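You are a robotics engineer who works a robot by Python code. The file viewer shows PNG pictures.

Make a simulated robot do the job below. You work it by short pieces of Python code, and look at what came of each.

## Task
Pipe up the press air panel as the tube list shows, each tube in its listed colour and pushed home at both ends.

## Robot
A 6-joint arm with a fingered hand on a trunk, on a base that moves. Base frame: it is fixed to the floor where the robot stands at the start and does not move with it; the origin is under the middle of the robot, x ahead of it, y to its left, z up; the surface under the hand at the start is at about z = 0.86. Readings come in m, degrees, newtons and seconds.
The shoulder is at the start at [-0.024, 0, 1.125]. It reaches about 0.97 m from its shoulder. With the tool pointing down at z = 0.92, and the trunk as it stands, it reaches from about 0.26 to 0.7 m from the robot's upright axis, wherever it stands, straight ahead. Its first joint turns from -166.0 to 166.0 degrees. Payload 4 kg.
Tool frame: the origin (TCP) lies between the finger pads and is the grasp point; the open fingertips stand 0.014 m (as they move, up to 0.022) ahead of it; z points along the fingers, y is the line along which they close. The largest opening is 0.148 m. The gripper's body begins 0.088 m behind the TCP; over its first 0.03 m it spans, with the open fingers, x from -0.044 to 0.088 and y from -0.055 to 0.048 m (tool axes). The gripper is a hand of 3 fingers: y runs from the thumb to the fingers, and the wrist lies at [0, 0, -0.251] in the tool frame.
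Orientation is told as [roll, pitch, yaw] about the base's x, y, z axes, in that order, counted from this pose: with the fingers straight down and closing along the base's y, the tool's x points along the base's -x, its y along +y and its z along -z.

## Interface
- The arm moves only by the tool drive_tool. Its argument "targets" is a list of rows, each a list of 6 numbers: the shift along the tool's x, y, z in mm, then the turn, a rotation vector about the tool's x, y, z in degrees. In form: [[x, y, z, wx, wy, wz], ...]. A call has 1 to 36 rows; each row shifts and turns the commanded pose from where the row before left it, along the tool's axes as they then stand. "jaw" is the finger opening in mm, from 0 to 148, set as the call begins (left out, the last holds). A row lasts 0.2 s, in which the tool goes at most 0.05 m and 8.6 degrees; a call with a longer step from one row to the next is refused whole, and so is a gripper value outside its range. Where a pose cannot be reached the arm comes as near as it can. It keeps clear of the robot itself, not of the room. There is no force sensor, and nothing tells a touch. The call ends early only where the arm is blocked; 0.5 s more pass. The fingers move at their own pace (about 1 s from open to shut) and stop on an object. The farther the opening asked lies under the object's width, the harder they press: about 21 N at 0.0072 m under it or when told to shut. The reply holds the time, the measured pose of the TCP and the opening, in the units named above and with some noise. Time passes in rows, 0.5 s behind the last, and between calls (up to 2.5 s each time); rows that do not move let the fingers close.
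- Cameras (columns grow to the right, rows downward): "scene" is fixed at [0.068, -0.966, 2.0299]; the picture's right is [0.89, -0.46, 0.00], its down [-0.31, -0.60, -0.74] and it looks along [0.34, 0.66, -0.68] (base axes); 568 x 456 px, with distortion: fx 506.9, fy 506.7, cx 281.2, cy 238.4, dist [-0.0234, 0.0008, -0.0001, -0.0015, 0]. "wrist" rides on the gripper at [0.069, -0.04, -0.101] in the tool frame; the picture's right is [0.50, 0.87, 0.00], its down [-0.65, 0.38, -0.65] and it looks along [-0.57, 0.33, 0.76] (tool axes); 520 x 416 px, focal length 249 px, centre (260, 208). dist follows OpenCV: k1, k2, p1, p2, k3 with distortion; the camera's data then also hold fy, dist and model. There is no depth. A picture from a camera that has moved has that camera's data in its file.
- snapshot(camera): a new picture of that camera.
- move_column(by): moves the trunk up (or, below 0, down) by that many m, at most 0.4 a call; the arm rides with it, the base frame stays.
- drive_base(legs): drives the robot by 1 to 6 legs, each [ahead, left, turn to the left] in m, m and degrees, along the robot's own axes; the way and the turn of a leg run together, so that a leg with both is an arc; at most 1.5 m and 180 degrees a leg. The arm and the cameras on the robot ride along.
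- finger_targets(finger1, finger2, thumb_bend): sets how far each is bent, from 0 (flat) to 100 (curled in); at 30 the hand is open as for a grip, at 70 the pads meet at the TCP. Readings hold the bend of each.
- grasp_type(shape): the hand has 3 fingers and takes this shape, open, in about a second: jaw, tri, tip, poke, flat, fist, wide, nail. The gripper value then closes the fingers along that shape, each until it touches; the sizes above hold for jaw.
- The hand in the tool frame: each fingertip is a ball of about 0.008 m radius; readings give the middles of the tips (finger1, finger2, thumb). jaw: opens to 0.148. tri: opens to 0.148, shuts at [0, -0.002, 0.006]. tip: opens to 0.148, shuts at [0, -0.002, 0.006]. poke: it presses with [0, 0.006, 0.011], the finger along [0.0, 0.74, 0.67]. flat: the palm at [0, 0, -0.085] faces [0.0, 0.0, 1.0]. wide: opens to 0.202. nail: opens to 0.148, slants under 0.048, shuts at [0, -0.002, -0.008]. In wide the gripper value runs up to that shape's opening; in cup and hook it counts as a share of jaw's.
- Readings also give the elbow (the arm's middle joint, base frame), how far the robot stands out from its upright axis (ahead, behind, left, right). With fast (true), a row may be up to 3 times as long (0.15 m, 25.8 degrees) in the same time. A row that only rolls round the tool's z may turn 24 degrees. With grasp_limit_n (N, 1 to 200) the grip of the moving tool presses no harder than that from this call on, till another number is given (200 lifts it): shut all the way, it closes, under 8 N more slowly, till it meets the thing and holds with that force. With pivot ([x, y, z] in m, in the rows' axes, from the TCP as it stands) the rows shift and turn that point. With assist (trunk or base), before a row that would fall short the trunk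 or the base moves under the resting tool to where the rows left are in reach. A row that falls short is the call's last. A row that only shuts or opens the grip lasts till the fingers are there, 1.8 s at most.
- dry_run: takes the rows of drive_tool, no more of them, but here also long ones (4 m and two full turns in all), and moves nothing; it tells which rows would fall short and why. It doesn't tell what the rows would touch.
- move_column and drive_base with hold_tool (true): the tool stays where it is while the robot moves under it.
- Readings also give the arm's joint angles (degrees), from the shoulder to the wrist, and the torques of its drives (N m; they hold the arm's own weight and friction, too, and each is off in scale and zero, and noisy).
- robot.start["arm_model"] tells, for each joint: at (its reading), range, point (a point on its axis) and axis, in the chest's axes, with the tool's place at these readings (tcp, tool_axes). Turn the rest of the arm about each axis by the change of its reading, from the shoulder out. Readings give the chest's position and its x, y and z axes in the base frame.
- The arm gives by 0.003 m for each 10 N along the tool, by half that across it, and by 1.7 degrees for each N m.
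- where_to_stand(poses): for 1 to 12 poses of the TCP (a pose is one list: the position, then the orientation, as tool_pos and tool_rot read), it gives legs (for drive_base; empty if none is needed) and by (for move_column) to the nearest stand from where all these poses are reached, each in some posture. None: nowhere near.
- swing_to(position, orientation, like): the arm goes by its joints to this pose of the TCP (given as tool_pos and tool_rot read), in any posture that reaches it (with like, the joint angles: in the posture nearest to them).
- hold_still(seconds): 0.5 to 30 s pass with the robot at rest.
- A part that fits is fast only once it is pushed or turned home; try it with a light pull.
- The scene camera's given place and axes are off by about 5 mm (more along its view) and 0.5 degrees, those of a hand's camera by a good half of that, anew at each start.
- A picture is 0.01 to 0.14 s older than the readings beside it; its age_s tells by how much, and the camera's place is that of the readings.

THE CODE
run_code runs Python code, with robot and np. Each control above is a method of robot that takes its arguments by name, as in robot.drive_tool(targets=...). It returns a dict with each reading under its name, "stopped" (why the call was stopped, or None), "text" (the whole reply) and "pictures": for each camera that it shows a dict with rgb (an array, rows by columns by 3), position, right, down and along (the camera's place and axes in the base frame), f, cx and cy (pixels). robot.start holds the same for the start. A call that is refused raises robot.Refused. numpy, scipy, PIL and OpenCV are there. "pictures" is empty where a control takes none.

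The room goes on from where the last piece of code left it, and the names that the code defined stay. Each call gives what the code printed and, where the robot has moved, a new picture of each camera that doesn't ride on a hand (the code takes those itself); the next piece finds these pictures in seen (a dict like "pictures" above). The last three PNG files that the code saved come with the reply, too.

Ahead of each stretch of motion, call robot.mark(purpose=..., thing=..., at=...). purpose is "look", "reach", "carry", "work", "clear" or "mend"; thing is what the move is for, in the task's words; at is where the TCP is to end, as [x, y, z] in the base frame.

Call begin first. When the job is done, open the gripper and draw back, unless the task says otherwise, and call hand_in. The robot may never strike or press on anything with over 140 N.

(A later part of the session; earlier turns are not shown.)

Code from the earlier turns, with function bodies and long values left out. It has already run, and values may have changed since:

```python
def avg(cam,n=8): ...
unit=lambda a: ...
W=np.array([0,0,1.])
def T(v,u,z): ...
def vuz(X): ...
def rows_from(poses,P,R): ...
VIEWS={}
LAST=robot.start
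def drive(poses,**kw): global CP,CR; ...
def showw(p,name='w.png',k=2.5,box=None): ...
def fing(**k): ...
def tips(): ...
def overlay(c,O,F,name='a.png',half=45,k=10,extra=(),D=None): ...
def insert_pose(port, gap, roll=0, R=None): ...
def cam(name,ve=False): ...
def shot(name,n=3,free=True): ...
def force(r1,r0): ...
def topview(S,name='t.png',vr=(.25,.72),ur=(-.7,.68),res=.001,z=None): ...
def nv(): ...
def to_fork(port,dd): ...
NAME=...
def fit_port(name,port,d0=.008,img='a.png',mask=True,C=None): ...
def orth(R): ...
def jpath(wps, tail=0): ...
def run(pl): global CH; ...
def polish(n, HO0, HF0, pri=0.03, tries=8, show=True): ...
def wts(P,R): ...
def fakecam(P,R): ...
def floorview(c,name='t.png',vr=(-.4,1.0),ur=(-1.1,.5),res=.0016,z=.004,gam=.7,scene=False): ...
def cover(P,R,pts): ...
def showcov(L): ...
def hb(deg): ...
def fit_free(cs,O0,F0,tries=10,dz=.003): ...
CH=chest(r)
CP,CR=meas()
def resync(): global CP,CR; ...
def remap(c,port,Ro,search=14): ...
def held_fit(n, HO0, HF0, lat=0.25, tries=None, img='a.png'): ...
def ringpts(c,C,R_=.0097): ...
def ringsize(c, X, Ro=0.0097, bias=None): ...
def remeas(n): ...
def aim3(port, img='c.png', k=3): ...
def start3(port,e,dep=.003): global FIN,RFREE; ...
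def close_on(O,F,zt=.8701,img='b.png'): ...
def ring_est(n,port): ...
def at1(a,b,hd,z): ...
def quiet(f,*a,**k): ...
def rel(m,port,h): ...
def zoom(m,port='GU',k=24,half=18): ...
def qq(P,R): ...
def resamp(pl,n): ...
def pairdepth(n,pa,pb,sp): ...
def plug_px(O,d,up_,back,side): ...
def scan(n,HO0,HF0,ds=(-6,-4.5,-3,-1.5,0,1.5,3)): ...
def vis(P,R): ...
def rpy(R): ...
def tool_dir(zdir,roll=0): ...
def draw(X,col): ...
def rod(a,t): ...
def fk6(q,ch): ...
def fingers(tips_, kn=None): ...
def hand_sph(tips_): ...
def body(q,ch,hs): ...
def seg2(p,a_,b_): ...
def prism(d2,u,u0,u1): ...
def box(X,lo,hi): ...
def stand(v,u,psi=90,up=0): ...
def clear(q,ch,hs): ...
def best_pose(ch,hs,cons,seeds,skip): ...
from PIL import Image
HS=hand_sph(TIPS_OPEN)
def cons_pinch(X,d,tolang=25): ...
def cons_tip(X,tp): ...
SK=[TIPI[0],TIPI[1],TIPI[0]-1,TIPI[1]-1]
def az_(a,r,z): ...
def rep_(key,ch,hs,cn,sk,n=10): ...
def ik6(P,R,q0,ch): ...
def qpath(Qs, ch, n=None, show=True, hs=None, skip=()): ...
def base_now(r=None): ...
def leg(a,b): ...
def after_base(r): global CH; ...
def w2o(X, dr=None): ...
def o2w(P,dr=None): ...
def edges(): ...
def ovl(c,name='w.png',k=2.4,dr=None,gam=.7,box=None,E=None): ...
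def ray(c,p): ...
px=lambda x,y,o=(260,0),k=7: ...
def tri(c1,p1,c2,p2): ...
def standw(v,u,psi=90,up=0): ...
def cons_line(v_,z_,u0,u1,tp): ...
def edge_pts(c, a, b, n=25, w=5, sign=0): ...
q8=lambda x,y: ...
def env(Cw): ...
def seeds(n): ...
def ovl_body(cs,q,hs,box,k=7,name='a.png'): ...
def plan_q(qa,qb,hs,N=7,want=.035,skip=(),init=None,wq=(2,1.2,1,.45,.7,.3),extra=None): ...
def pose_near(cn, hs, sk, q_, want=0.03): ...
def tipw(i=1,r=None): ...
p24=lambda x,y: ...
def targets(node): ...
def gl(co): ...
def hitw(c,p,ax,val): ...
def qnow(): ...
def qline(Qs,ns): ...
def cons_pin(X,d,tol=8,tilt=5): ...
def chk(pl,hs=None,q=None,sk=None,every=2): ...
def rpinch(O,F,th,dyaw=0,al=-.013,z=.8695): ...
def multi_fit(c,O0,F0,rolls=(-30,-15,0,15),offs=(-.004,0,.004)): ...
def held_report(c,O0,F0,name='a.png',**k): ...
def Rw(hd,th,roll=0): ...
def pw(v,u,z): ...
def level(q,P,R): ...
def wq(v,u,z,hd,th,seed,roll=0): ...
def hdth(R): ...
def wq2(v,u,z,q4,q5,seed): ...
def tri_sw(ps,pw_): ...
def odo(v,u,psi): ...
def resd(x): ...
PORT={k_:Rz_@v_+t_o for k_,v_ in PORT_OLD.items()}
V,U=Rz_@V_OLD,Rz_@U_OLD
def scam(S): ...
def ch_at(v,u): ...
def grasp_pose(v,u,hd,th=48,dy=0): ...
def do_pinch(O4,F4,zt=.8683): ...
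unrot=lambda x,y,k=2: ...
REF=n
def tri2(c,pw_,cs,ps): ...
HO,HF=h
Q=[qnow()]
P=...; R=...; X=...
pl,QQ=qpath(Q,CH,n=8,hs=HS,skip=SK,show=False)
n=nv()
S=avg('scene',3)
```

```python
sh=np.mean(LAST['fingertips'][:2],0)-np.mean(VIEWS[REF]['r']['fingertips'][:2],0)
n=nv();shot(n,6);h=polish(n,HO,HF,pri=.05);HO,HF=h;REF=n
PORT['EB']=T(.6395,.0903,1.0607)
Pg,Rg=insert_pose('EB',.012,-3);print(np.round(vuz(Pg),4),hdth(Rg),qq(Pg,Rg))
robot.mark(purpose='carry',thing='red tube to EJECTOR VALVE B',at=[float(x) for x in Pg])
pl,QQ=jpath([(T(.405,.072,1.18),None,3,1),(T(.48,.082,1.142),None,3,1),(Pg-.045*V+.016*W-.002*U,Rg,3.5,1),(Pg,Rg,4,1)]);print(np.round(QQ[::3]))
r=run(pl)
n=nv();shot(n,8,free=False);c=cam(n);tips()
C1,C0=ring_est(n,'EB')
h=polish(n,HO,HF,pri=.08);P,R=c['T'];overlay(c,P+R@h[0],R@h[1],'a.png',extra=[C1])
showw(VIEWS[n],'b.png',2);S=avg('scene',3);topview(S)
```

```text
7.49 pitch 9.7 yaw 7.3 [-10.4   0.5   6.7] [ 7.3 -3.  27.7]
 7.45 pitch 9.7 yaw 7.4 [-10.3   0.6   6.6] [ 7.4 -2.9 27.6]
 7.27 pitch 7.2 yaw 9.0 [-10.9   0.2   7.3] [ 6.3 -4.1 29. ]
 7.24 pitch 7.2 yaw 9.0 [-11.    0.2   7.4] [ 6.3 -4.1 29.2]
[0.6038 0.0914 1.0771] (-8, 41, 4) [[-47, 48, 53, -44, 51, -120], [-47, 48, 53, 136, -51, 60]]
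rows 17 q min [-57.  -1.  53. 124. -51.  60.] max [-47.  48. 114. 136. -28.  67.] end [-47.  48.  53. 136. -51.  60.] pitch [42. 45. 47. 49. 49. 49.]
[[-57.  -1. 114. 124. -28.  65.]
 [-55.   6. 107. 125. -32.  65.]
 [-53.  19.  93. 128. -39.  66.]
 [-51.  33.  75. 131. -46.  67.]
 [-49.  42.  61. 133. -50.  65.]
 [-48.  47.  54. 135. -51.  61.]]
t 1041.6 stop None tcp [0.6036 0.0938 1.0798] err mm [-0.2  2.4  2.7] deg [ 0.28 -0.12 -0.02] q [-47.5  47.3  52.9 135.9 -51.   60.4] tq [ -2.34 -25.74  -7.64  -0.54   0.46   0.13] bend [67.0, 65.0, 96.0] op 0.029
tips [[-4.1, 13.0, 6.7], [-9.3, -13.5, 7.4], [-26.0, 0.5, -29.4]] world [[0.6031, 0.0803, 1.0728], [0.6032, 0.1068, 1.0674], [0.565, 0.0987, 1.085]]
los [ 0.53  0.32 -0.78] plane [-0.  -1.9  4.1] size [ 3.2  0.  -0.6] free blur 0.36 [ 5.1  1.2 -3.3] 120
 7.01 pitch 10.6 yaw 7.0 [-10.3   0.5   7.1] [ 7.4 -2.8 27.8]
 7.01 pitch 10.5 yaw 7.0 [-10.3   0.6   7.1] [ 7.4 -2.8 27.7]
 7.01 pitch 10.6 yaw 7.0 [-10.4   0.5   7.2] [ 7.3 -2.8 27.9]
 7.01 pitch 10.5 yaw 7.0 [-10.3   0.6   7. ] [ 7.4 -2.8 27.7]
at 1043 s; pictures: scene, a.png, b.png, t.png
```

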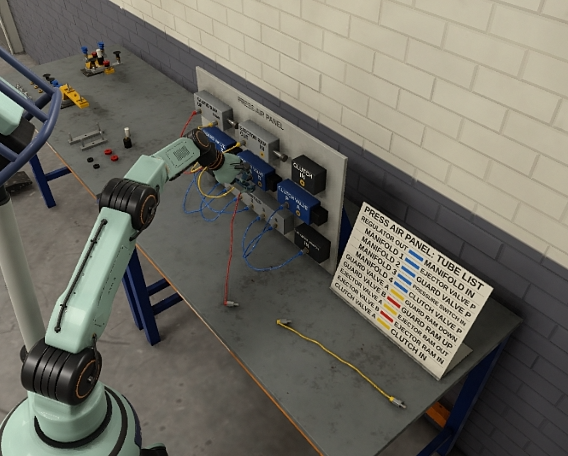

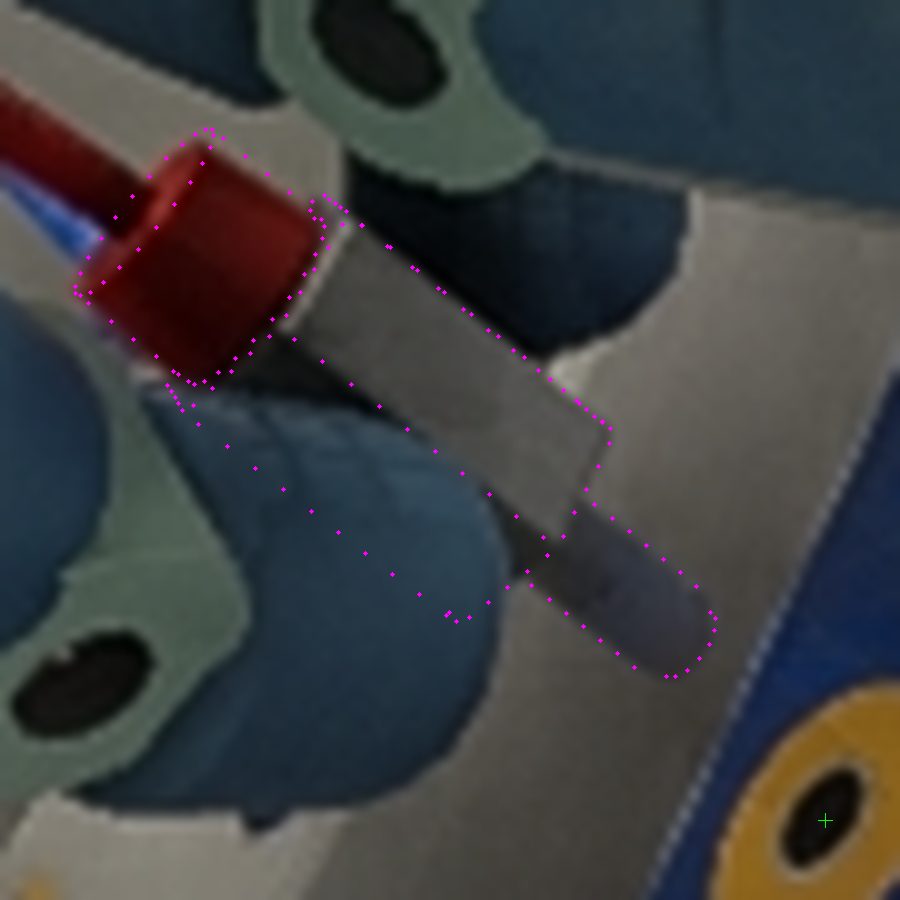

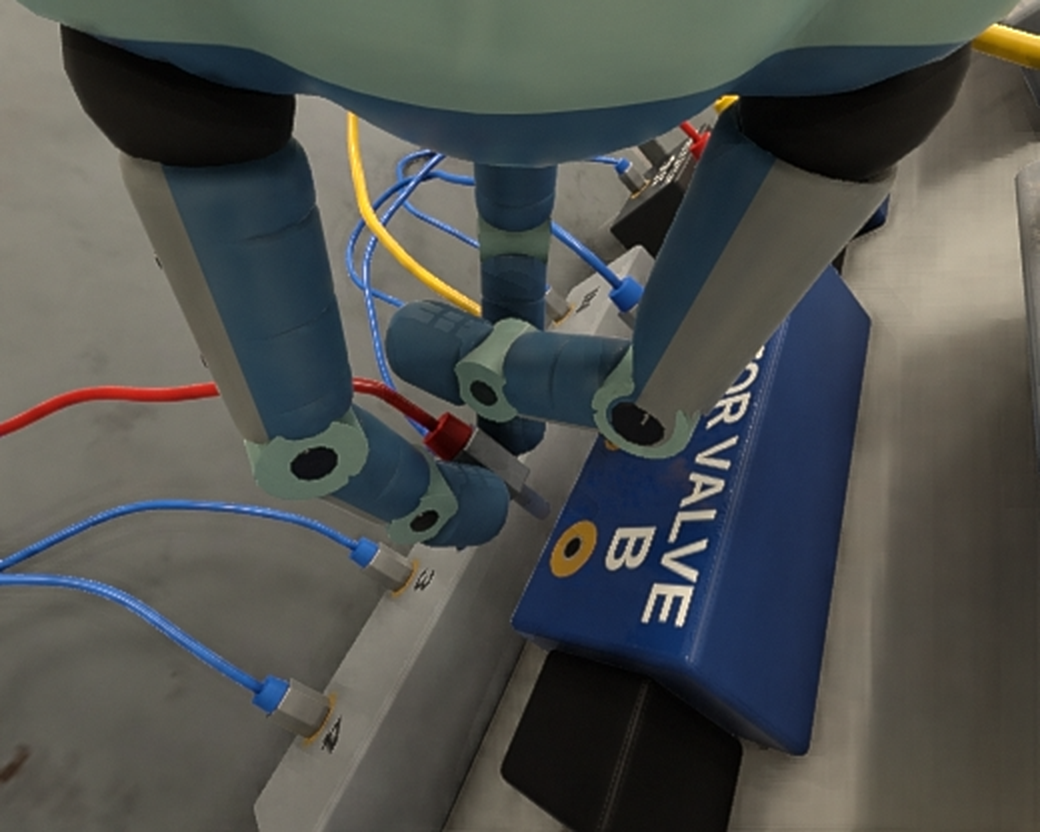

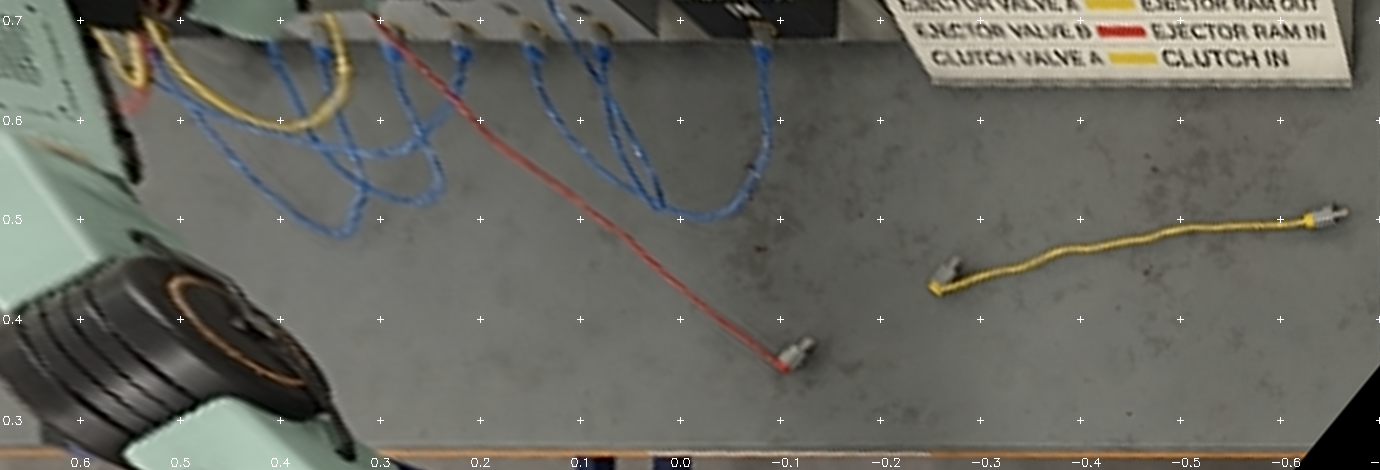

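```python
HO,HF=h;REF=n
res=scan(n,HO,HF,(-4.5,-3,-1.5,0,1.5,3))
r_=unit(C1-c['position']);CW=C0-.003*r_;print(np.round(vuz(CW),4))
e=aim3('EB','a.png')
# the same size estimate on the stored pictures of the last two ports, against where the plug finally went in
for k in range(262,296):
    nn='W%d'%k
    if nn in VIEWS:
        cc=cam(nn);P,R=cc['T'];print(nn,np.round(vuz(P),4),np.round(vuz(VIEWS[nn]['cmd'][0]),4),np.round(VIEWS[nn]['r']['finger bends'] if 'finger bends' in VIEWS[nn]['r'] else 0))
```

```text
-4.5: 6.47 pitch 7.4 yaw 9.5 [-8.7  2.7  3.3]
 -3.0: 6.67 pitch 8.3 yaw 8.1 [-9.4  1.9  4.5]
 -1.5: 6.86 pitch 10.1 yaw 7.3 [-9.9  1.3  5.7]
  0.0: 7.02 pitch 10.7 yaw 6.9 [-10.3   0.6   7. ]
  1.5: 7.00 pitch 11.1 yaw 6.7 [-10.6  -0.1   8.3]
  3.0: 6.88 pitch 10.4 yaw 7.3 [-11.   -0.7   9.6]
[0.6411 0.0893 1.0625]
W406 ring moved [0. 0. 0.] port - tip mm [14.15 -3.22 -0.43] axis left -0.4 up 1.2
W262 [0.6178 0.4266 1.1941] [0.6197 0.4264 1.1934] 0
W263 [0.6178 0.4266 1.1941] [0.6197 0.4264 1.1934] 0
W264 [0.6163 0.424  1.1942] [0.6152 0.4253 1.1946] 0
W265 [0.6163 0.424  1.1942] [0.6152 0.4253 1.1946] 0
W266 [0.6173 0.4259 1.1948] [0.6166 0.4273 1.1945] 0
W267 [0.6173 0.4259 1.1948] [0.6166 0.4273 1.1945] 0
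W268 [0.6207 0.4252 1.195 ] [0.6209 0.4249 1.1942] 0
W269 [0.6207 0.4252 1.195 ] [0.6209 0.4249 1.1942] 0
W270 [0.6248 0.4249 1.1937] [0.6251 0.4252 1.1942] 0
W271 [0.6253 0.4248 1.1939] [0.6251 0.4252 1.1942] 0
W272 [0.5889 0.4255 1.1869] [0.5882 0.4265 1.1869] 0
W273 [0.5889 0.4257 1.1867] [0.5882 0.4265 1.1869] 0
W274 [0.5968 0.4282 1.1867] [0.6033 0.4267 1.1869] 0
W275 [0.5923 0.4262 1.1868] [0.5913 0.4265 1.1869] 0
W276 [ 0.5287 -0.4672  0.9102] [ 0.5288 -0.4666  0.9117] 0
W277 [ 0.5347 -0.5045  0.8811] [ 0.5341 -0.5049  0.882 ] 0
W278 [ 0.5348 -0.5077  0.8806] [ 0.534  -0.5074  0.8807] 0
W279 [ 0.5352 -0.5078  0.8805] [ 0.534  -0.5074  0.8807] 0
W280 [ 0.5347 -0.5078  0.8813] [ 0.534  -0.5074  0.8807] 0
W281 [ 0.5343 -0.5136  0.8794] [ 0.534  -0.5135  0.8791] 0
W282 [ 0.5339 -0.5132  0.8774] [ 0.534  -0.5135  0.8776] 0
W283 [ 0.3745 -0.4945  1.1195] [ 0.3732 -0.4939  1.12  ] 0
W284 [ 0.4789 -0.2525  1.1346] [ 0.4792 -0.2521  1.135 ] 0
W285 [0.4674 0.1478 1.2141] [0.4676 0.1477 1.215 ] 0
W286 [0.3592 0.3705 1.0592] [0.3589 0.371  1.06  ] 0
W287 [0.4542 0.0567 1.3052] [0.4541 0.0575 1.305 ] 0
W288 [0.4542 0.0567 1.3052] [0.4541 0.0575 1.305 ] 0
W289 [0.4542 0.0567 1.3052] [0.4541 0.0575 1.305 ] 0
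W290 [0.4542 0.0567 1.3052] [0.4541 0.0575 1.305 ] 0
W291 [0.4111 0.2324 1.1087] [0.4112 0.2318 1.11  ] 0
W292 [0.5973 0.1466 1.0746] [0.5978 0.1477 1.0758] 0
W293 [0.6065 0.1497 1.0737] [0.6072 0.1487 1.075 ] 0
W294 [0.6065 0.1497 1.0737] [0.6072 0.1487 1.075 ] 0
W295 [0.6094 0.147  1.0747] [0.6103 0.1474 1.0743] 0
at 1043 s; pictures: a.png
```

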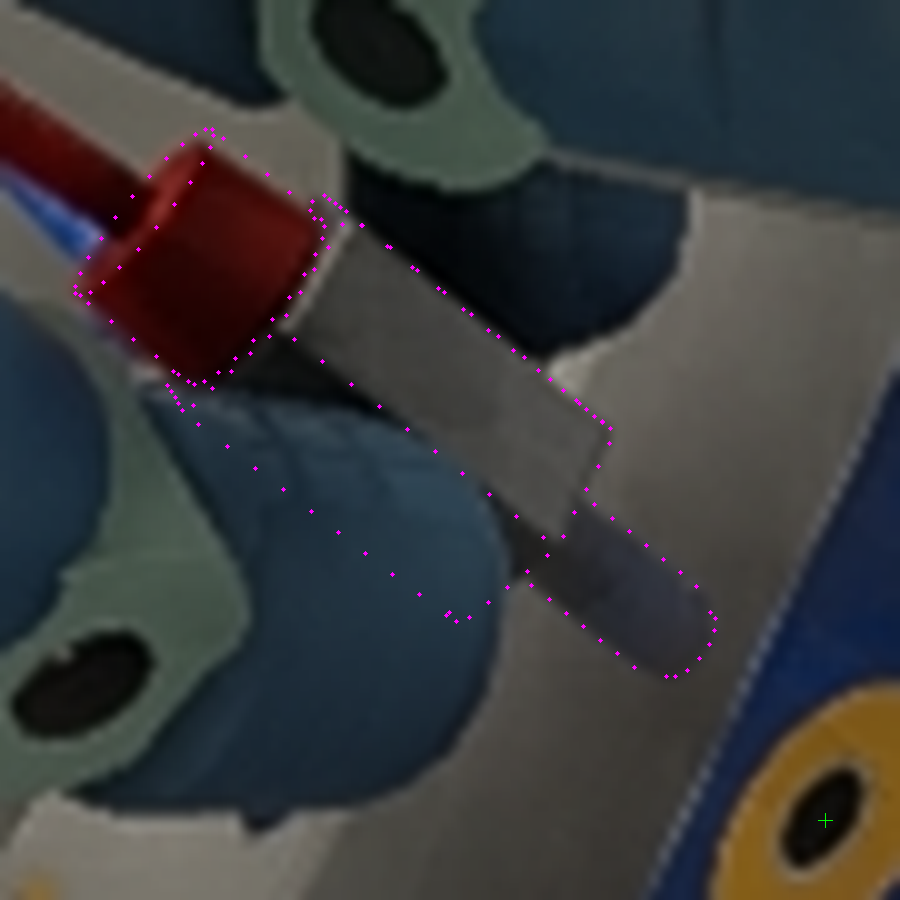

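```python
PORT['EB']=CW.copy()
robot.mark(purpose='work',thing='push the tube home in '+NAME['EB'],at=[float(x) for x in CP+.025*V])
lat=e-(e@V)*V;lat=lat-.0006*W;g=e@V-.003
RFREE=drive([(CP+lat*min(1,k*2)+k*g*V,CR) for k in(.3,.6,.85,1)]);tips()
n=nv();shot(n,8,free=False);h=polish(n,HO,HF,pri=.08);HO,HF=h
C1,C0=ring_est(n,'EB')
e=aim3('EB','a.png');Image.fromarray(zoom(n,'EB',16)).save('b.png')
```

```text
t 1044.1 stop None tcp [0.614  0.0873 1.0778] err mm [-1.  -0.9  1.8] deg [ 0.28 -0.12 -0.02] q [-46.6  49.   49.7 137.1 -51.4  58.3] tq [ -2.13 -25.69  -7.92  -0.43   0.41   0.11] bend [67.0, 65.0, 97.0] op 0.0291
tips [[-5.3, 12.7, 7.1], [-9.3, -13.5, 7.4], [-26.0, 0.5, -29.4]] world [[0.6129, 0.0741, 1.0697], [0.6135, 0.1002, 1.0654], [0.5754, 0.0922, 1.083]]
 6.94 pitch 11.4 yaw 6.7 [-10.7   0.6   6.9] [ 7.5 -2.8 27.8]
 6.93 pitch 11.3 yaw 6.8 [-10.7   0.7   6.8] [ 7.6 -2.8 27.7]
 6.92 pitch 11.4 yaw 6.7 [-10.7   0.6   6.9] [ 7.5 -2.8 27.8]
 6.92 pitch 11.5 yaw 6.7 [-10.8   0.6   7. ] [ 7.5 -2.9 27.9]
los [ 0.48  0.37 -0.8 ] plane [-0.  -0.2 -1.7] size [ 0.5  0.2 -2.6] free blur 0.27 [ 1.5  1.  -4.3] 110
W408 ring moved [-0.6 -0.7 -0.7] port - tip mm [2.13 1.35 1.48] axis left -0.7 up 2.2
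at 1044 s; pictures: scene, a.png, b.png
```

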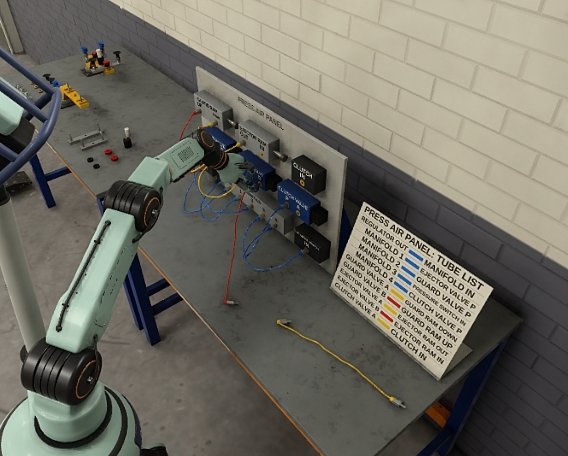

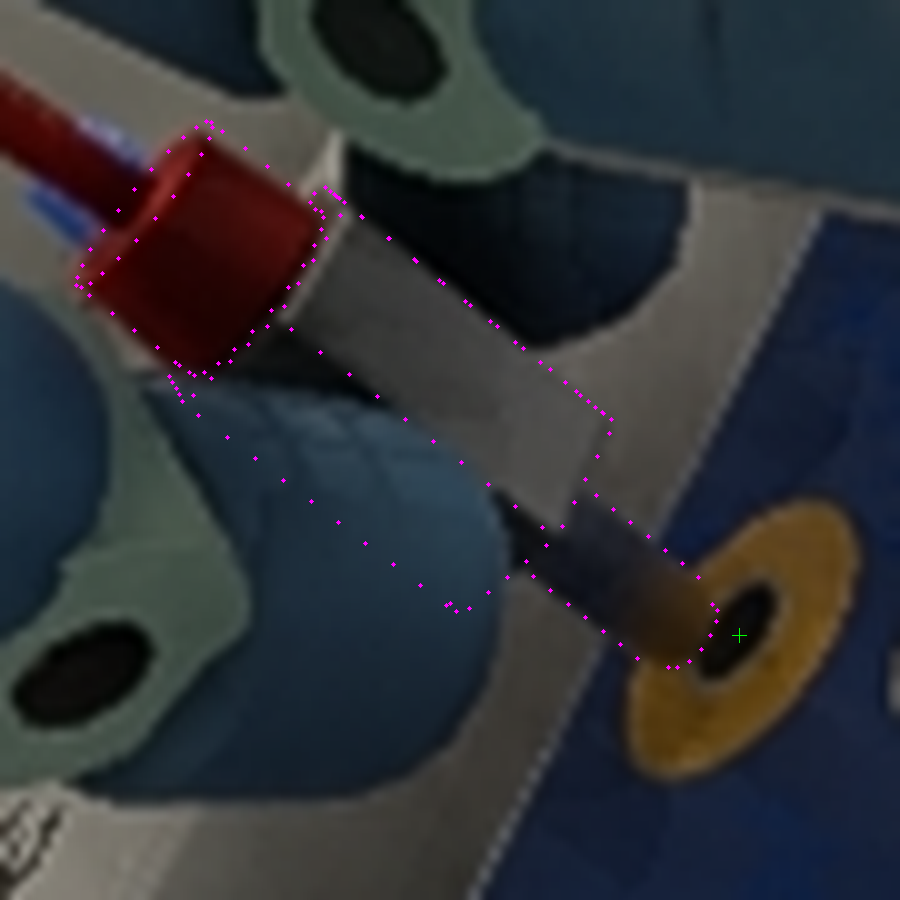

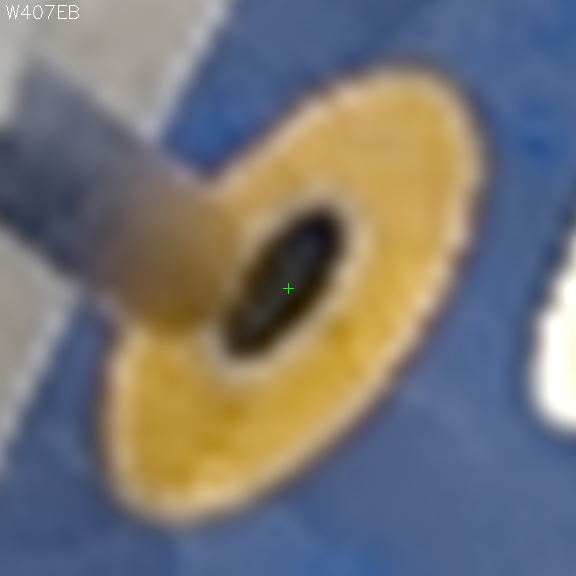

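```python
r=drive([(CP+(.0015*U+.0009*W)*min(1,1.6*k)+k*.0016*V,CR) for k in(.35,.7,1)]);print('force',np.round(force(r,RFREE),1));tips()
n=nv();shot(n,6,free=False);h=polish(n,HO,HF,pri=.08);HO,HF=h
e=aim3('EB','a.png');Image.fromarray(zoom(n,'EB',16)).save('b.png')
```

```text
t 1045.3 stop None tcp [0.615  0.0895 1.0782] err mm [-1.5 -0.2  1.3] deg [ 0.28 -0.12 -0.02] q [-46.6  49.4  48.9 137.3 -51.8  57.9] tq [ -2.25 -26.02  -7.62  -0.54   0.45   0.09] bend [67.0, 65.0, 95.0] op 0.0291
force [ 0.1 -0.   0.3]
tips [[-5.3, 12.7, 7.1], [-9.7, -11.8, 8.4], [-26.0, 0.5, -29.4]] world [[0.6139, 0.0763, 1.0701], [0.6147, 0.1007, 1.0648], [0.5764, 0.0944, 1.0834]]
 7.14 pitch 11.4 yaw 6.8 [-10.5   0.2   5.6] [ 7.9 -2.4 27.1]
 7.14 pitch 11.5 yaw 6.8 [-10.5   0.1   5.7] [ 7.9 -2.4 27.2]
 7.14 pitch 11.3 yaw 6.9 [-10.4   0.2   5.5] [ 7.9 -2.4 27. ]
 7.13 pitch 11.3 yaw 6.9 [-10.4   0.3   5.4] [ 7.9 -2.3 26.9]
W410 ring moved [-0.9 -0.1 -0.6] port - tip mm [ 1.38  0.5  -0.86] axis left -0.5 up 2.2
at 1046 s; pictures: scene, a.png, b.png
```

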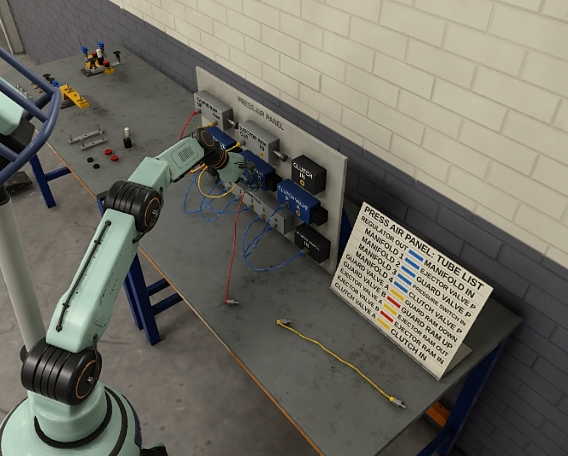

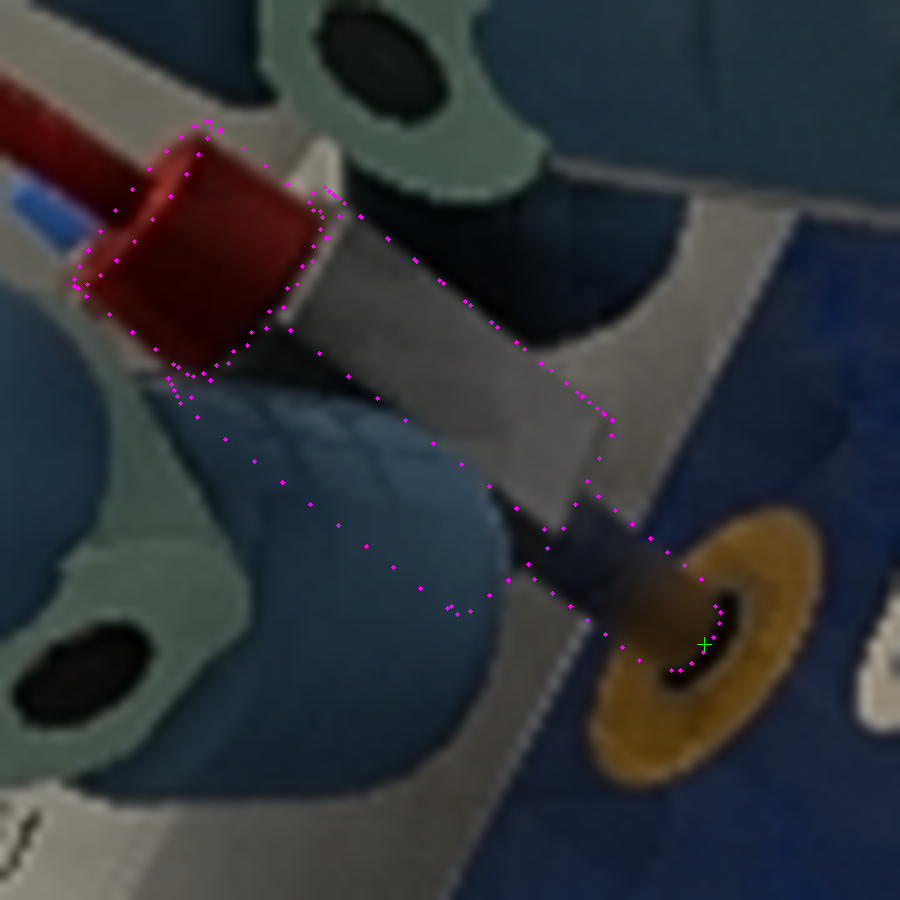

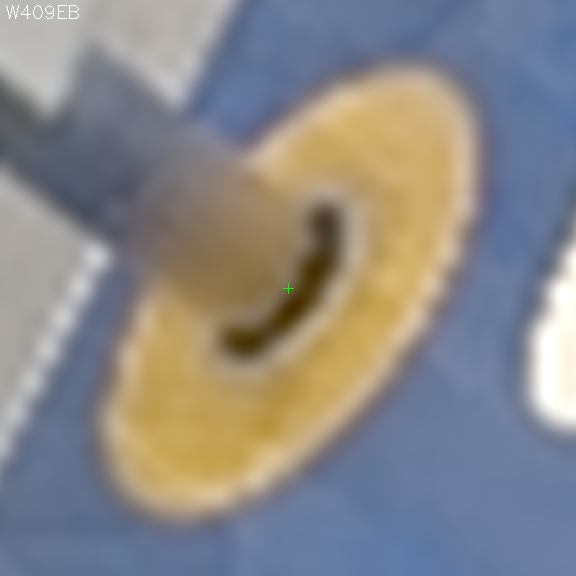

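```python
r=drive([(CP+(.0002*U-.0002*W)*min(1,2*k)+k*.0042*V,CR) for k in(.3,.65,1)]);f=force(r,RFREE);print('force',np.round(f,1));tips()
n=nv();shot(n,5,free=False);h=polish(n,HO,HF,pri=.08)
e=aim3('EB','a.png');Image.fromarray(zoom(n,'EB',16)).save('b.png');dd=fit_port(n,'EB',img='c.png')[0]
```

```text
t 1046.5 stop None tcp [0.6197 0.09   1.0788] err mm [-1.   0.1  2.1] deg [ 0.28 -0.12 -0.02] q [-46.4  50.4  46.8 138.  -52.4  56.8] tq [ -1.19 -25.71  -8.38  -0.54   0.38   0.04] bend [67.0, 65.0, 96.0] op 0.0291
force [ 0.9 -0.7 -0.1]
tips [[-5.3, 12.7, 7.1], [-11.1, -12.5, 8.5], [-26.0, 0.5, -29.4]] world [[0.6186, 0.0768, 1.0707], [0.6184, 0.102, 1.0644], [0.5811, 0.0949, 1.084]]
 6.46 pitch 11.2 yaw 9.8 [-10.8   0.5   6.2] [ 6.9 -3.9 27.8]
 6.45 pitch 11.3 yaw 9.7 [-10.8   0.4   6.3] [ 6.9 -3.9 27.8]
 6.41 pitch 12.9 yaw 8.5 [-10.7   1.    5.1] [ 8.2 -2.7 26.5]
 6.39 pitch 13.2 yaw 8.2 [-10.8   0.9   5.4] [ 8.2 -2.7 26.7]
W412 ring moved [-0.6  0.  -0.3] port - tip mm [-3.52  0.57 -0.58] axis left -0.5 up 2.2
W411 shoulder off face 11.2 mm roll,pitch,yaw [-34.7  -0.1   2.6] score 7.25 pinch in plug [-10.7   0.8   6. ] ring-map [-0.   0.5 -1.6]
at 1047 s; pictures: scene, a.png, b.png, c.png
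```

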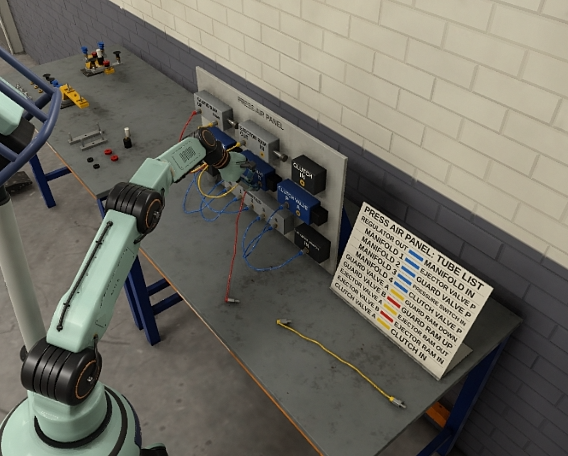

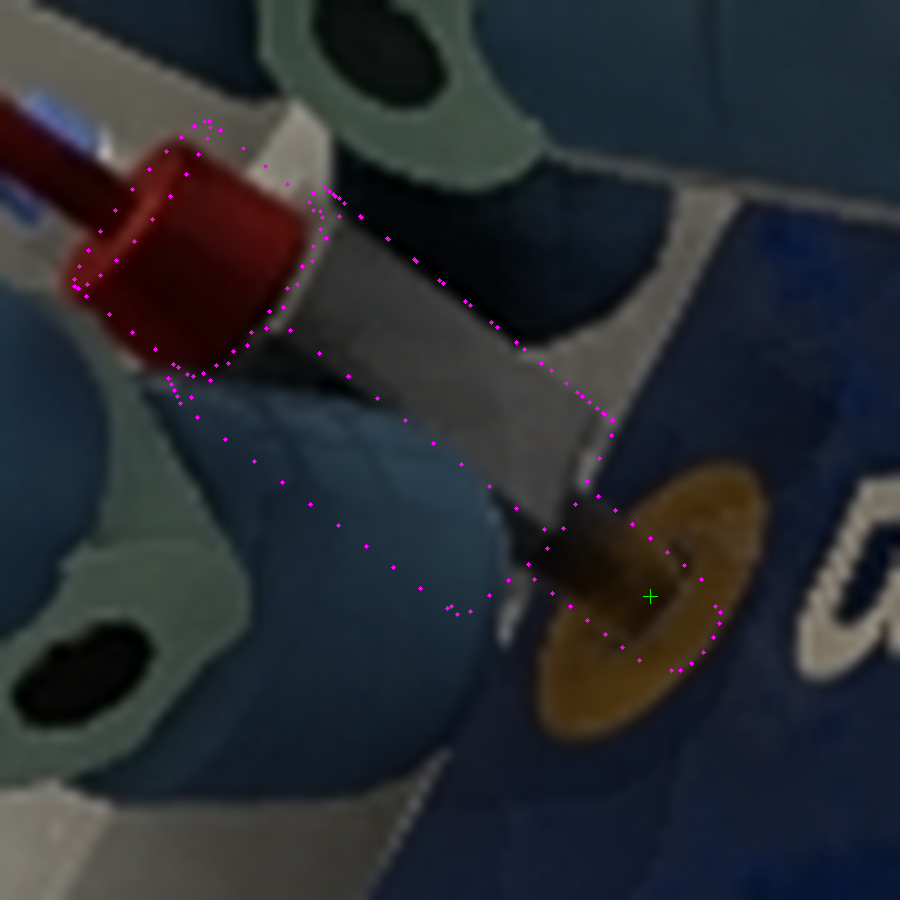

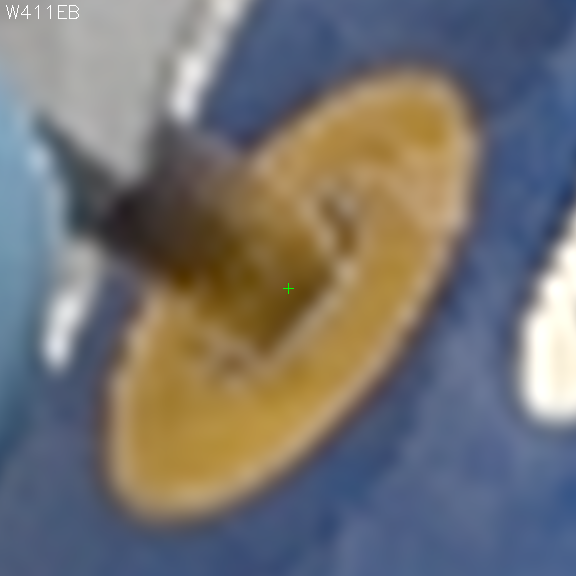

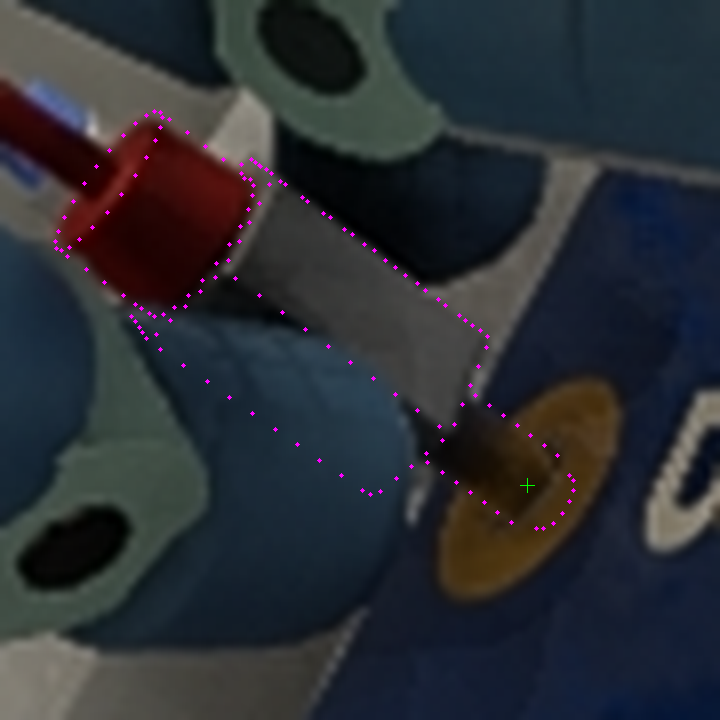

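```python
r=drive([(CP+(.0008*U)*min(1,2*k)+k*.0055*V,CR) for k in(.3,.65,1)]);f=force(r,RFREE);print('force',np.round(f,1));tips()
n=nv();shot(n,4,free=False);dd=fit_port(n,'EB',img='c.png')[0]
```

```text
t 1048.2 stop None tcp [0.6243 0.0918 1.0786] err mm [-1.9  1.2  1.9] deg [ 0.09 -0.1  -0.02] q [-46.3  52.   43.7 138.8 -53.4  55.4] tq [ -1.48 -25.53  -8.43  -0.74   1.11   0.12] bend [67.0, 65.0, 96.0] op 0.0289
force [ 4.2  0.9 -0.5]
tips [[-5.3, 12.7, 7.1], [-12.0, -10.2, 8.5], [-26.0, 0.5, -29.4]] world [[0.6232, 0.0786, 1.0706], [0.6221, 0.1015, 1.0637], [0.5857, 0.0968, 1.0838]]
W413 shoulder off face 7.5 mm roll,pitch,yaw [24.6 -1.9  2.1] score 7.44 pinch in plug [-9.5  0.5  6.4] ring-map [-0.   1.1 -1.6]
at 1048 s; pictures: scene, c.png
```

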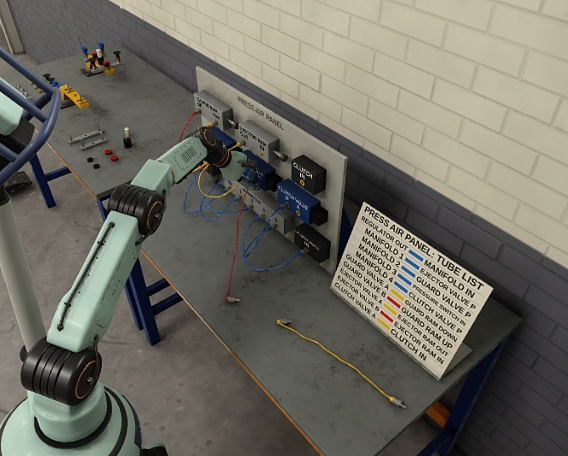

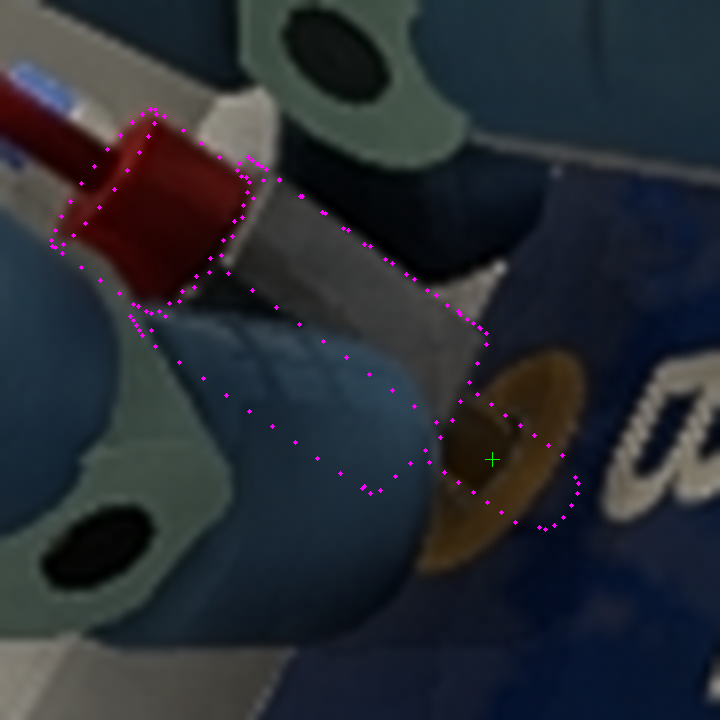

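```python
dd,r0=to_fork('EB',None)
n=nv();shot(n,4);dd,Opl,Fpl=fit_port(n,'EB',img='c.png');showw(VIEWS[n],'a.png',2)
P,R=cam(n)['T'];mid=P+R@np.mean(LAST['fingertips'][:2],0);print('fork - collar rear',np.round(vuz(mid-(Opl-.028*Fpl[:,0]))*1000,1),'fork - port',np.round(vuz(mid-PORT['EB'])*1000,1))
```

```text
t 1049.7 stop None tcp [0.6259 0.0904 1.0773] err mm [-0.3 -0.2  0.6] deg [ 0.38 -0.14 -0.02] q [-46.2  52.1  43.6 138.8 -53.3  55.4] tq [ -2.43 -25.92  -7.43  -0.34   0.48   0.04] bend [62.0, 63.0, 97.0] op 0.0289
tips [[-11.4, 18.8, 6.1], [-10.8, -18.9, 6.5], [-26.0, 0.5, -29.4]] world [[0.6188, 0.0717, 1.0663], [0.6244, 0.109, 1.0643], [0.5873, 0.0953, 1.0825]]
W414 shoulder off face 7.6 mm roll,pitch,yaw [23.9 -5.4  1.2] score 7.41 pinch in plug [-11.5   1.6   8.1] ring-map [-0.   0.4 -3.9]
to fork [-29.8  -0.9 -11.6]
t 1050.9 stop None tcp [0.5949 0.0906 1.0654] err mm [-1.5  0.8  0.2] deg [ 0.38 -0.14 -0.02] q [-47.6  46.1  57.5 133.8 -48.6  63.7] tq [ -1.63 -24.21  -7.97  -0.36   0.25   0.04] bend [62.0, 62.0, 95.0] op 0.0284
t 1052.7 stop None tcp [0.5953 0.0909 1.0655] err mm [-1.2  1.1  0.3] deg [ 0.38 -0.14 -0.02] q [-47.5  46.3  57.  134.  -48.8  63.3] tq [ -1.31 -24.41  -8.48  -0.69   0.58   0.05] bend [68.0, 68.0, 97.0] op 0.0304
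tips [[-4.8, 8.7, 6.0], [-5.2, -9.7, 7.9], [-25.3, 0.1, -32.9]] world [[0.5944, 0.0819, 1.0583], [0.5978, 0.0998, 1.0556], [0.555, 0.0966, 1.0737]]
W415 shoulder off face 7.0 mm roll,pitch,yaw [-36.1  -4.9   0.1] score 6.76 pinch in plug [-37.5   1.4   0.2] ring-map [-0.   0.1 -1.9]
fork - collar rear [-9.5  1.4 -0.6] fork - port [-44.4   1.7  -5.5]
at 1053 s; pictures: scene, b.png, c.png, a.png
```

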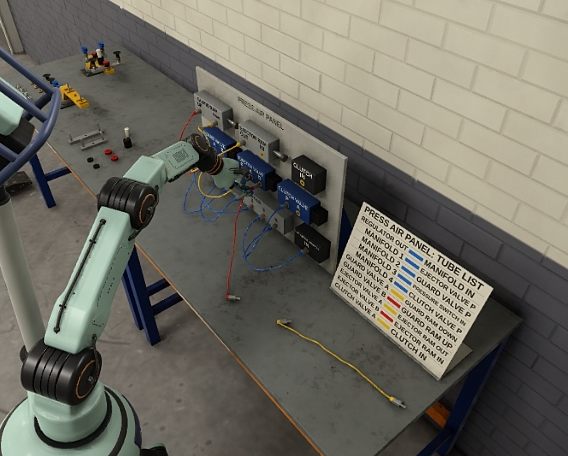

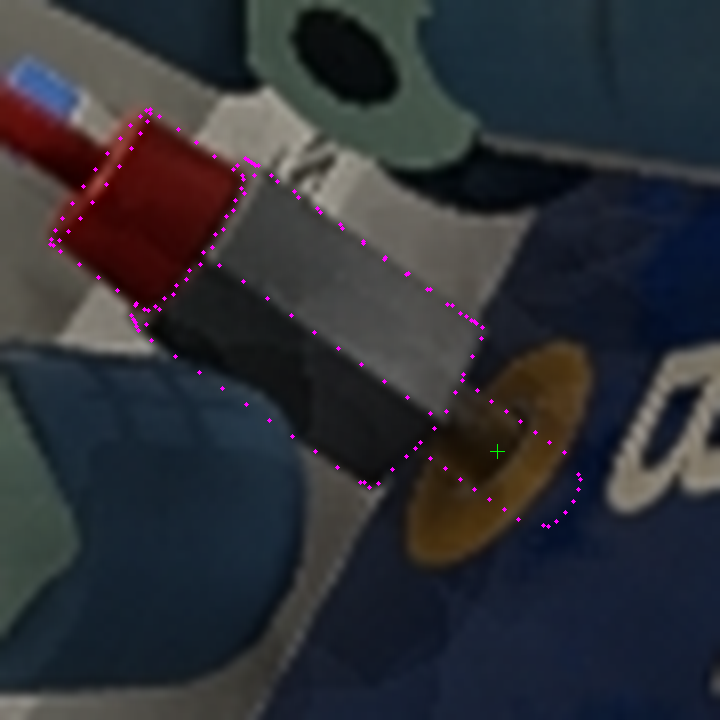

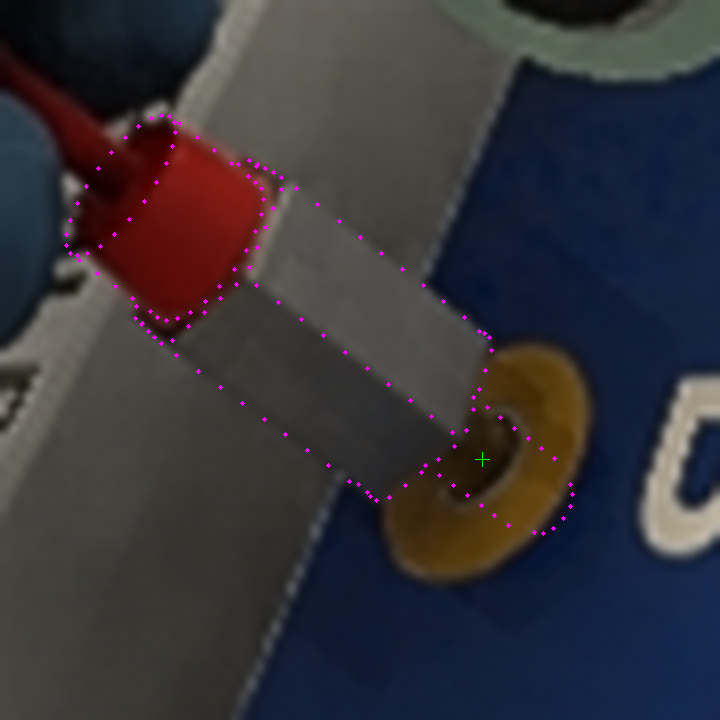

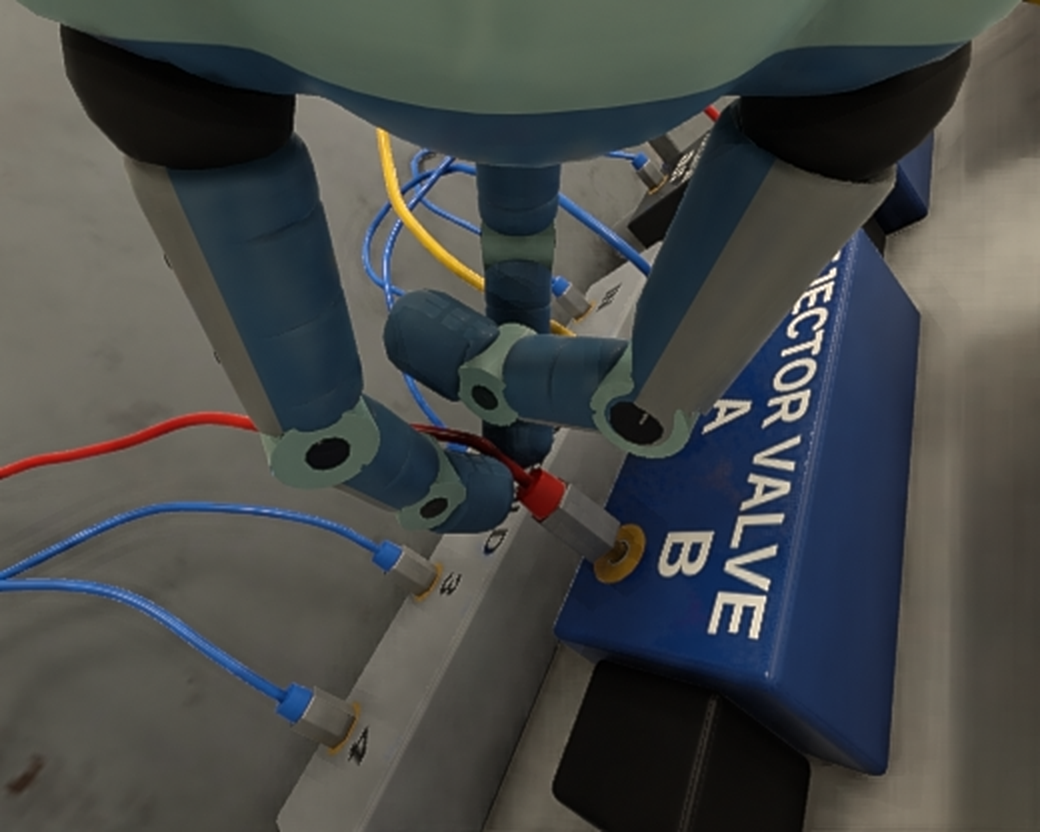

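```python
fing(finger1=65,finger2=65)
r0=drive([(CP+k*(.0030*W-.0013*U),CR) for k in(.6,1)])
fing(finger1=70,finger2=70)
n=nv();shot(n,5);dd,Opl,Fpl=fit_port(n,'EB',img='c.png');showw(VIEWS[n],'a.png',2)
P,R=cam(n)['T'];mid=P+R@np.mean(LAST['fingertips'][:2],0);print('fork - collar rear',np.round(vuz(mid-(Opl-.028*Fpl[:,0]))*1000,1),'fork - ring',np.round(vuz(mid-(Opl+dd*Fpl[:,0]))*1000,1))
```

```text
t 1054.2 stop None tcp [0.5971 0.0907 1.0658] err mm [0.6 0.9 0.6] deg [ 0.38 -0.14 -0.02] q [-47.5  46.4  56.7 134.1 -48.8  63.2] tq [ -2.26 -24.71  -7.85  -0.44   0.3    0.06] bend [65.0, 65.0, 95.0] op 0.0285
tips [[-9.9, 14.7, 6.2], [-9.1, -14.8, 5.6], [-25.0, -0.3, -32.1]] world [[0.5917, 0.076, 1.0555], [0.5958, 0.1052, 1.0548], [0.5576, 0.0967, 1.0736]]
t 1055.3 stop None tcp [0.5967 0.0898 1.068 ] err mm [ 0.3  1.4 -0.2] deg [ 0.38 -0.14 -0.02] q [-47.4  46.3  56.6 134.3 -49.   62.8] tq [ -2.07 -25.11  -7.38  -0.43   0.41   0.1 ] bend [65.0, 65.0, 96.0] op 0.0269
t 1056.5 stop None tcp [0.5969 0.0896 1.0695] err mm [0.4 1.1 1.3] deg [ 0.38 -0.14 -0.02] q [-47.5  46.2  56.7 134.4 -49.   62.8] tq [ -1.02 -25.52  -8.46  -0.82   0.49   0.06] bend [68.0, 70.0, 97.0] op 0.0311
tips [[-3.9, 10.3, 7.1], [-4.2, -5.3, 7.1], [-25.0, -0.4, -33.3]] world [[0.5972, 0.0787, 1.0622], [0.599, 0.0942, 1.0611], [0.5566, 0.0958, 1.0782]]
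W416 shoulder off face 7.4 mm roll,pitch,yaw [-35.9  -4.1   4. ] score 6.49 pinch in plug [-35.5   0.6   3.3] ring-map [-0.  -0.2 -1.5]
fork - collar rear [-7.8  0.   2.8] fork - ring [-43.   -2.4   0.2]
at 1058 s; pictures: scene, c.png, a.png
```

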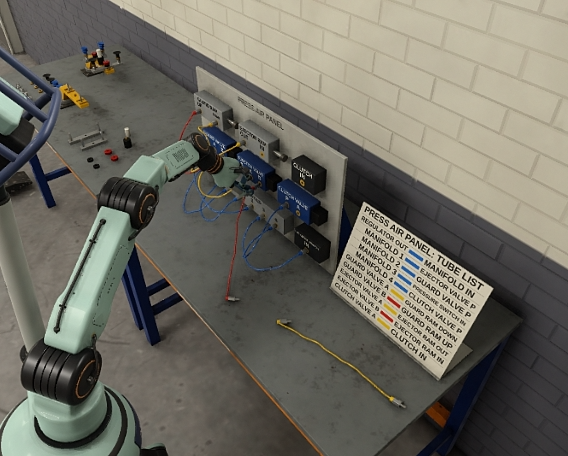

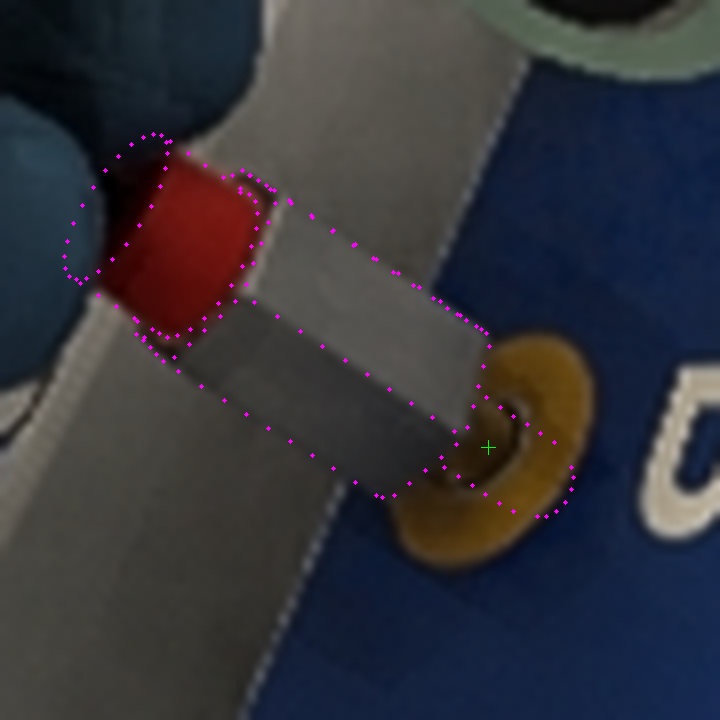

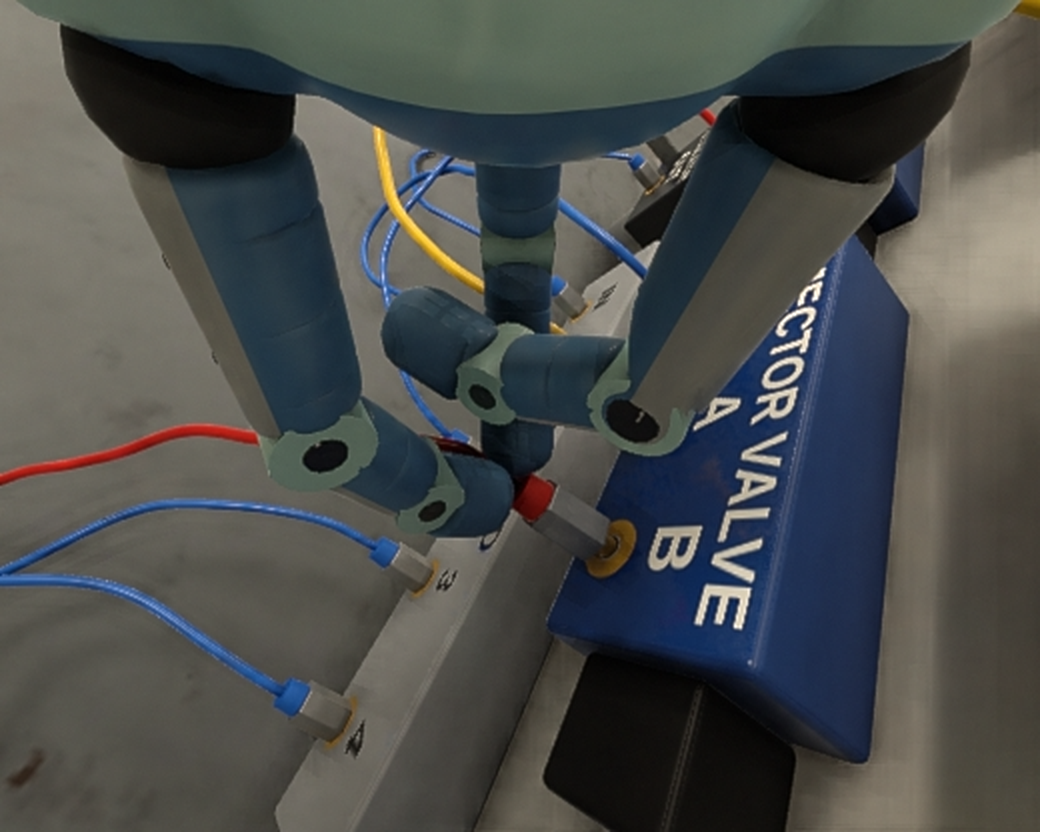

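```python
robot.mark(purpose='work',thing='push the tube home in '+NAME['EB'],at=[float(x) for x in CP+.013*V])
D=.0355-.035+dd+.0058
r=drive([(CP+k*D*V+(-.001*W+.0016*U)*min(1,4*k),CR) for k in(.15,.38,.6,.8,.93,1)]);print('push %.1f mm, force'%(D*1000),np.round(force(r,r0),1));tips()
n=nv();shot(n,4,free=False);dd=fit_port(n,'EB',img='b.png')[0]
```

```text
t 1059.5 stop None tcp [0.6034 0.0921 1.0711] err mm [-6.7  2.   3.9] deg [ 0.15  0.4  -0.25] q [-47.2  48.5  52.  136.3 -50.9  60.1] tq [  3.77 -25.15 -11.2   -2.42   2.69  -0.01] bend [67.0, 70.0, 98.0] op 0.029
push 13.7 mm, force [18.7  0.3 -1.3]
tips [[-6.5, 9.6, 6.7], [-2.9, -6.6, 6.0], [-26.2, -0.9, -30.7]] world [[0.6014, 0.0821, 1.0624], [0.6059, 0.098, 1.0643], [0.5641, 0.0987, 1.0774]]
W417 shoulder off face 6.2 mm roll,pitch,yaw [20.2 -5.7  3.3] score 5.97 pinch in plug [-29.8   2.4   4.8] ring-map [-0.   1.1 -0.2]
at 1060 s; pictures: scene, b.png
```

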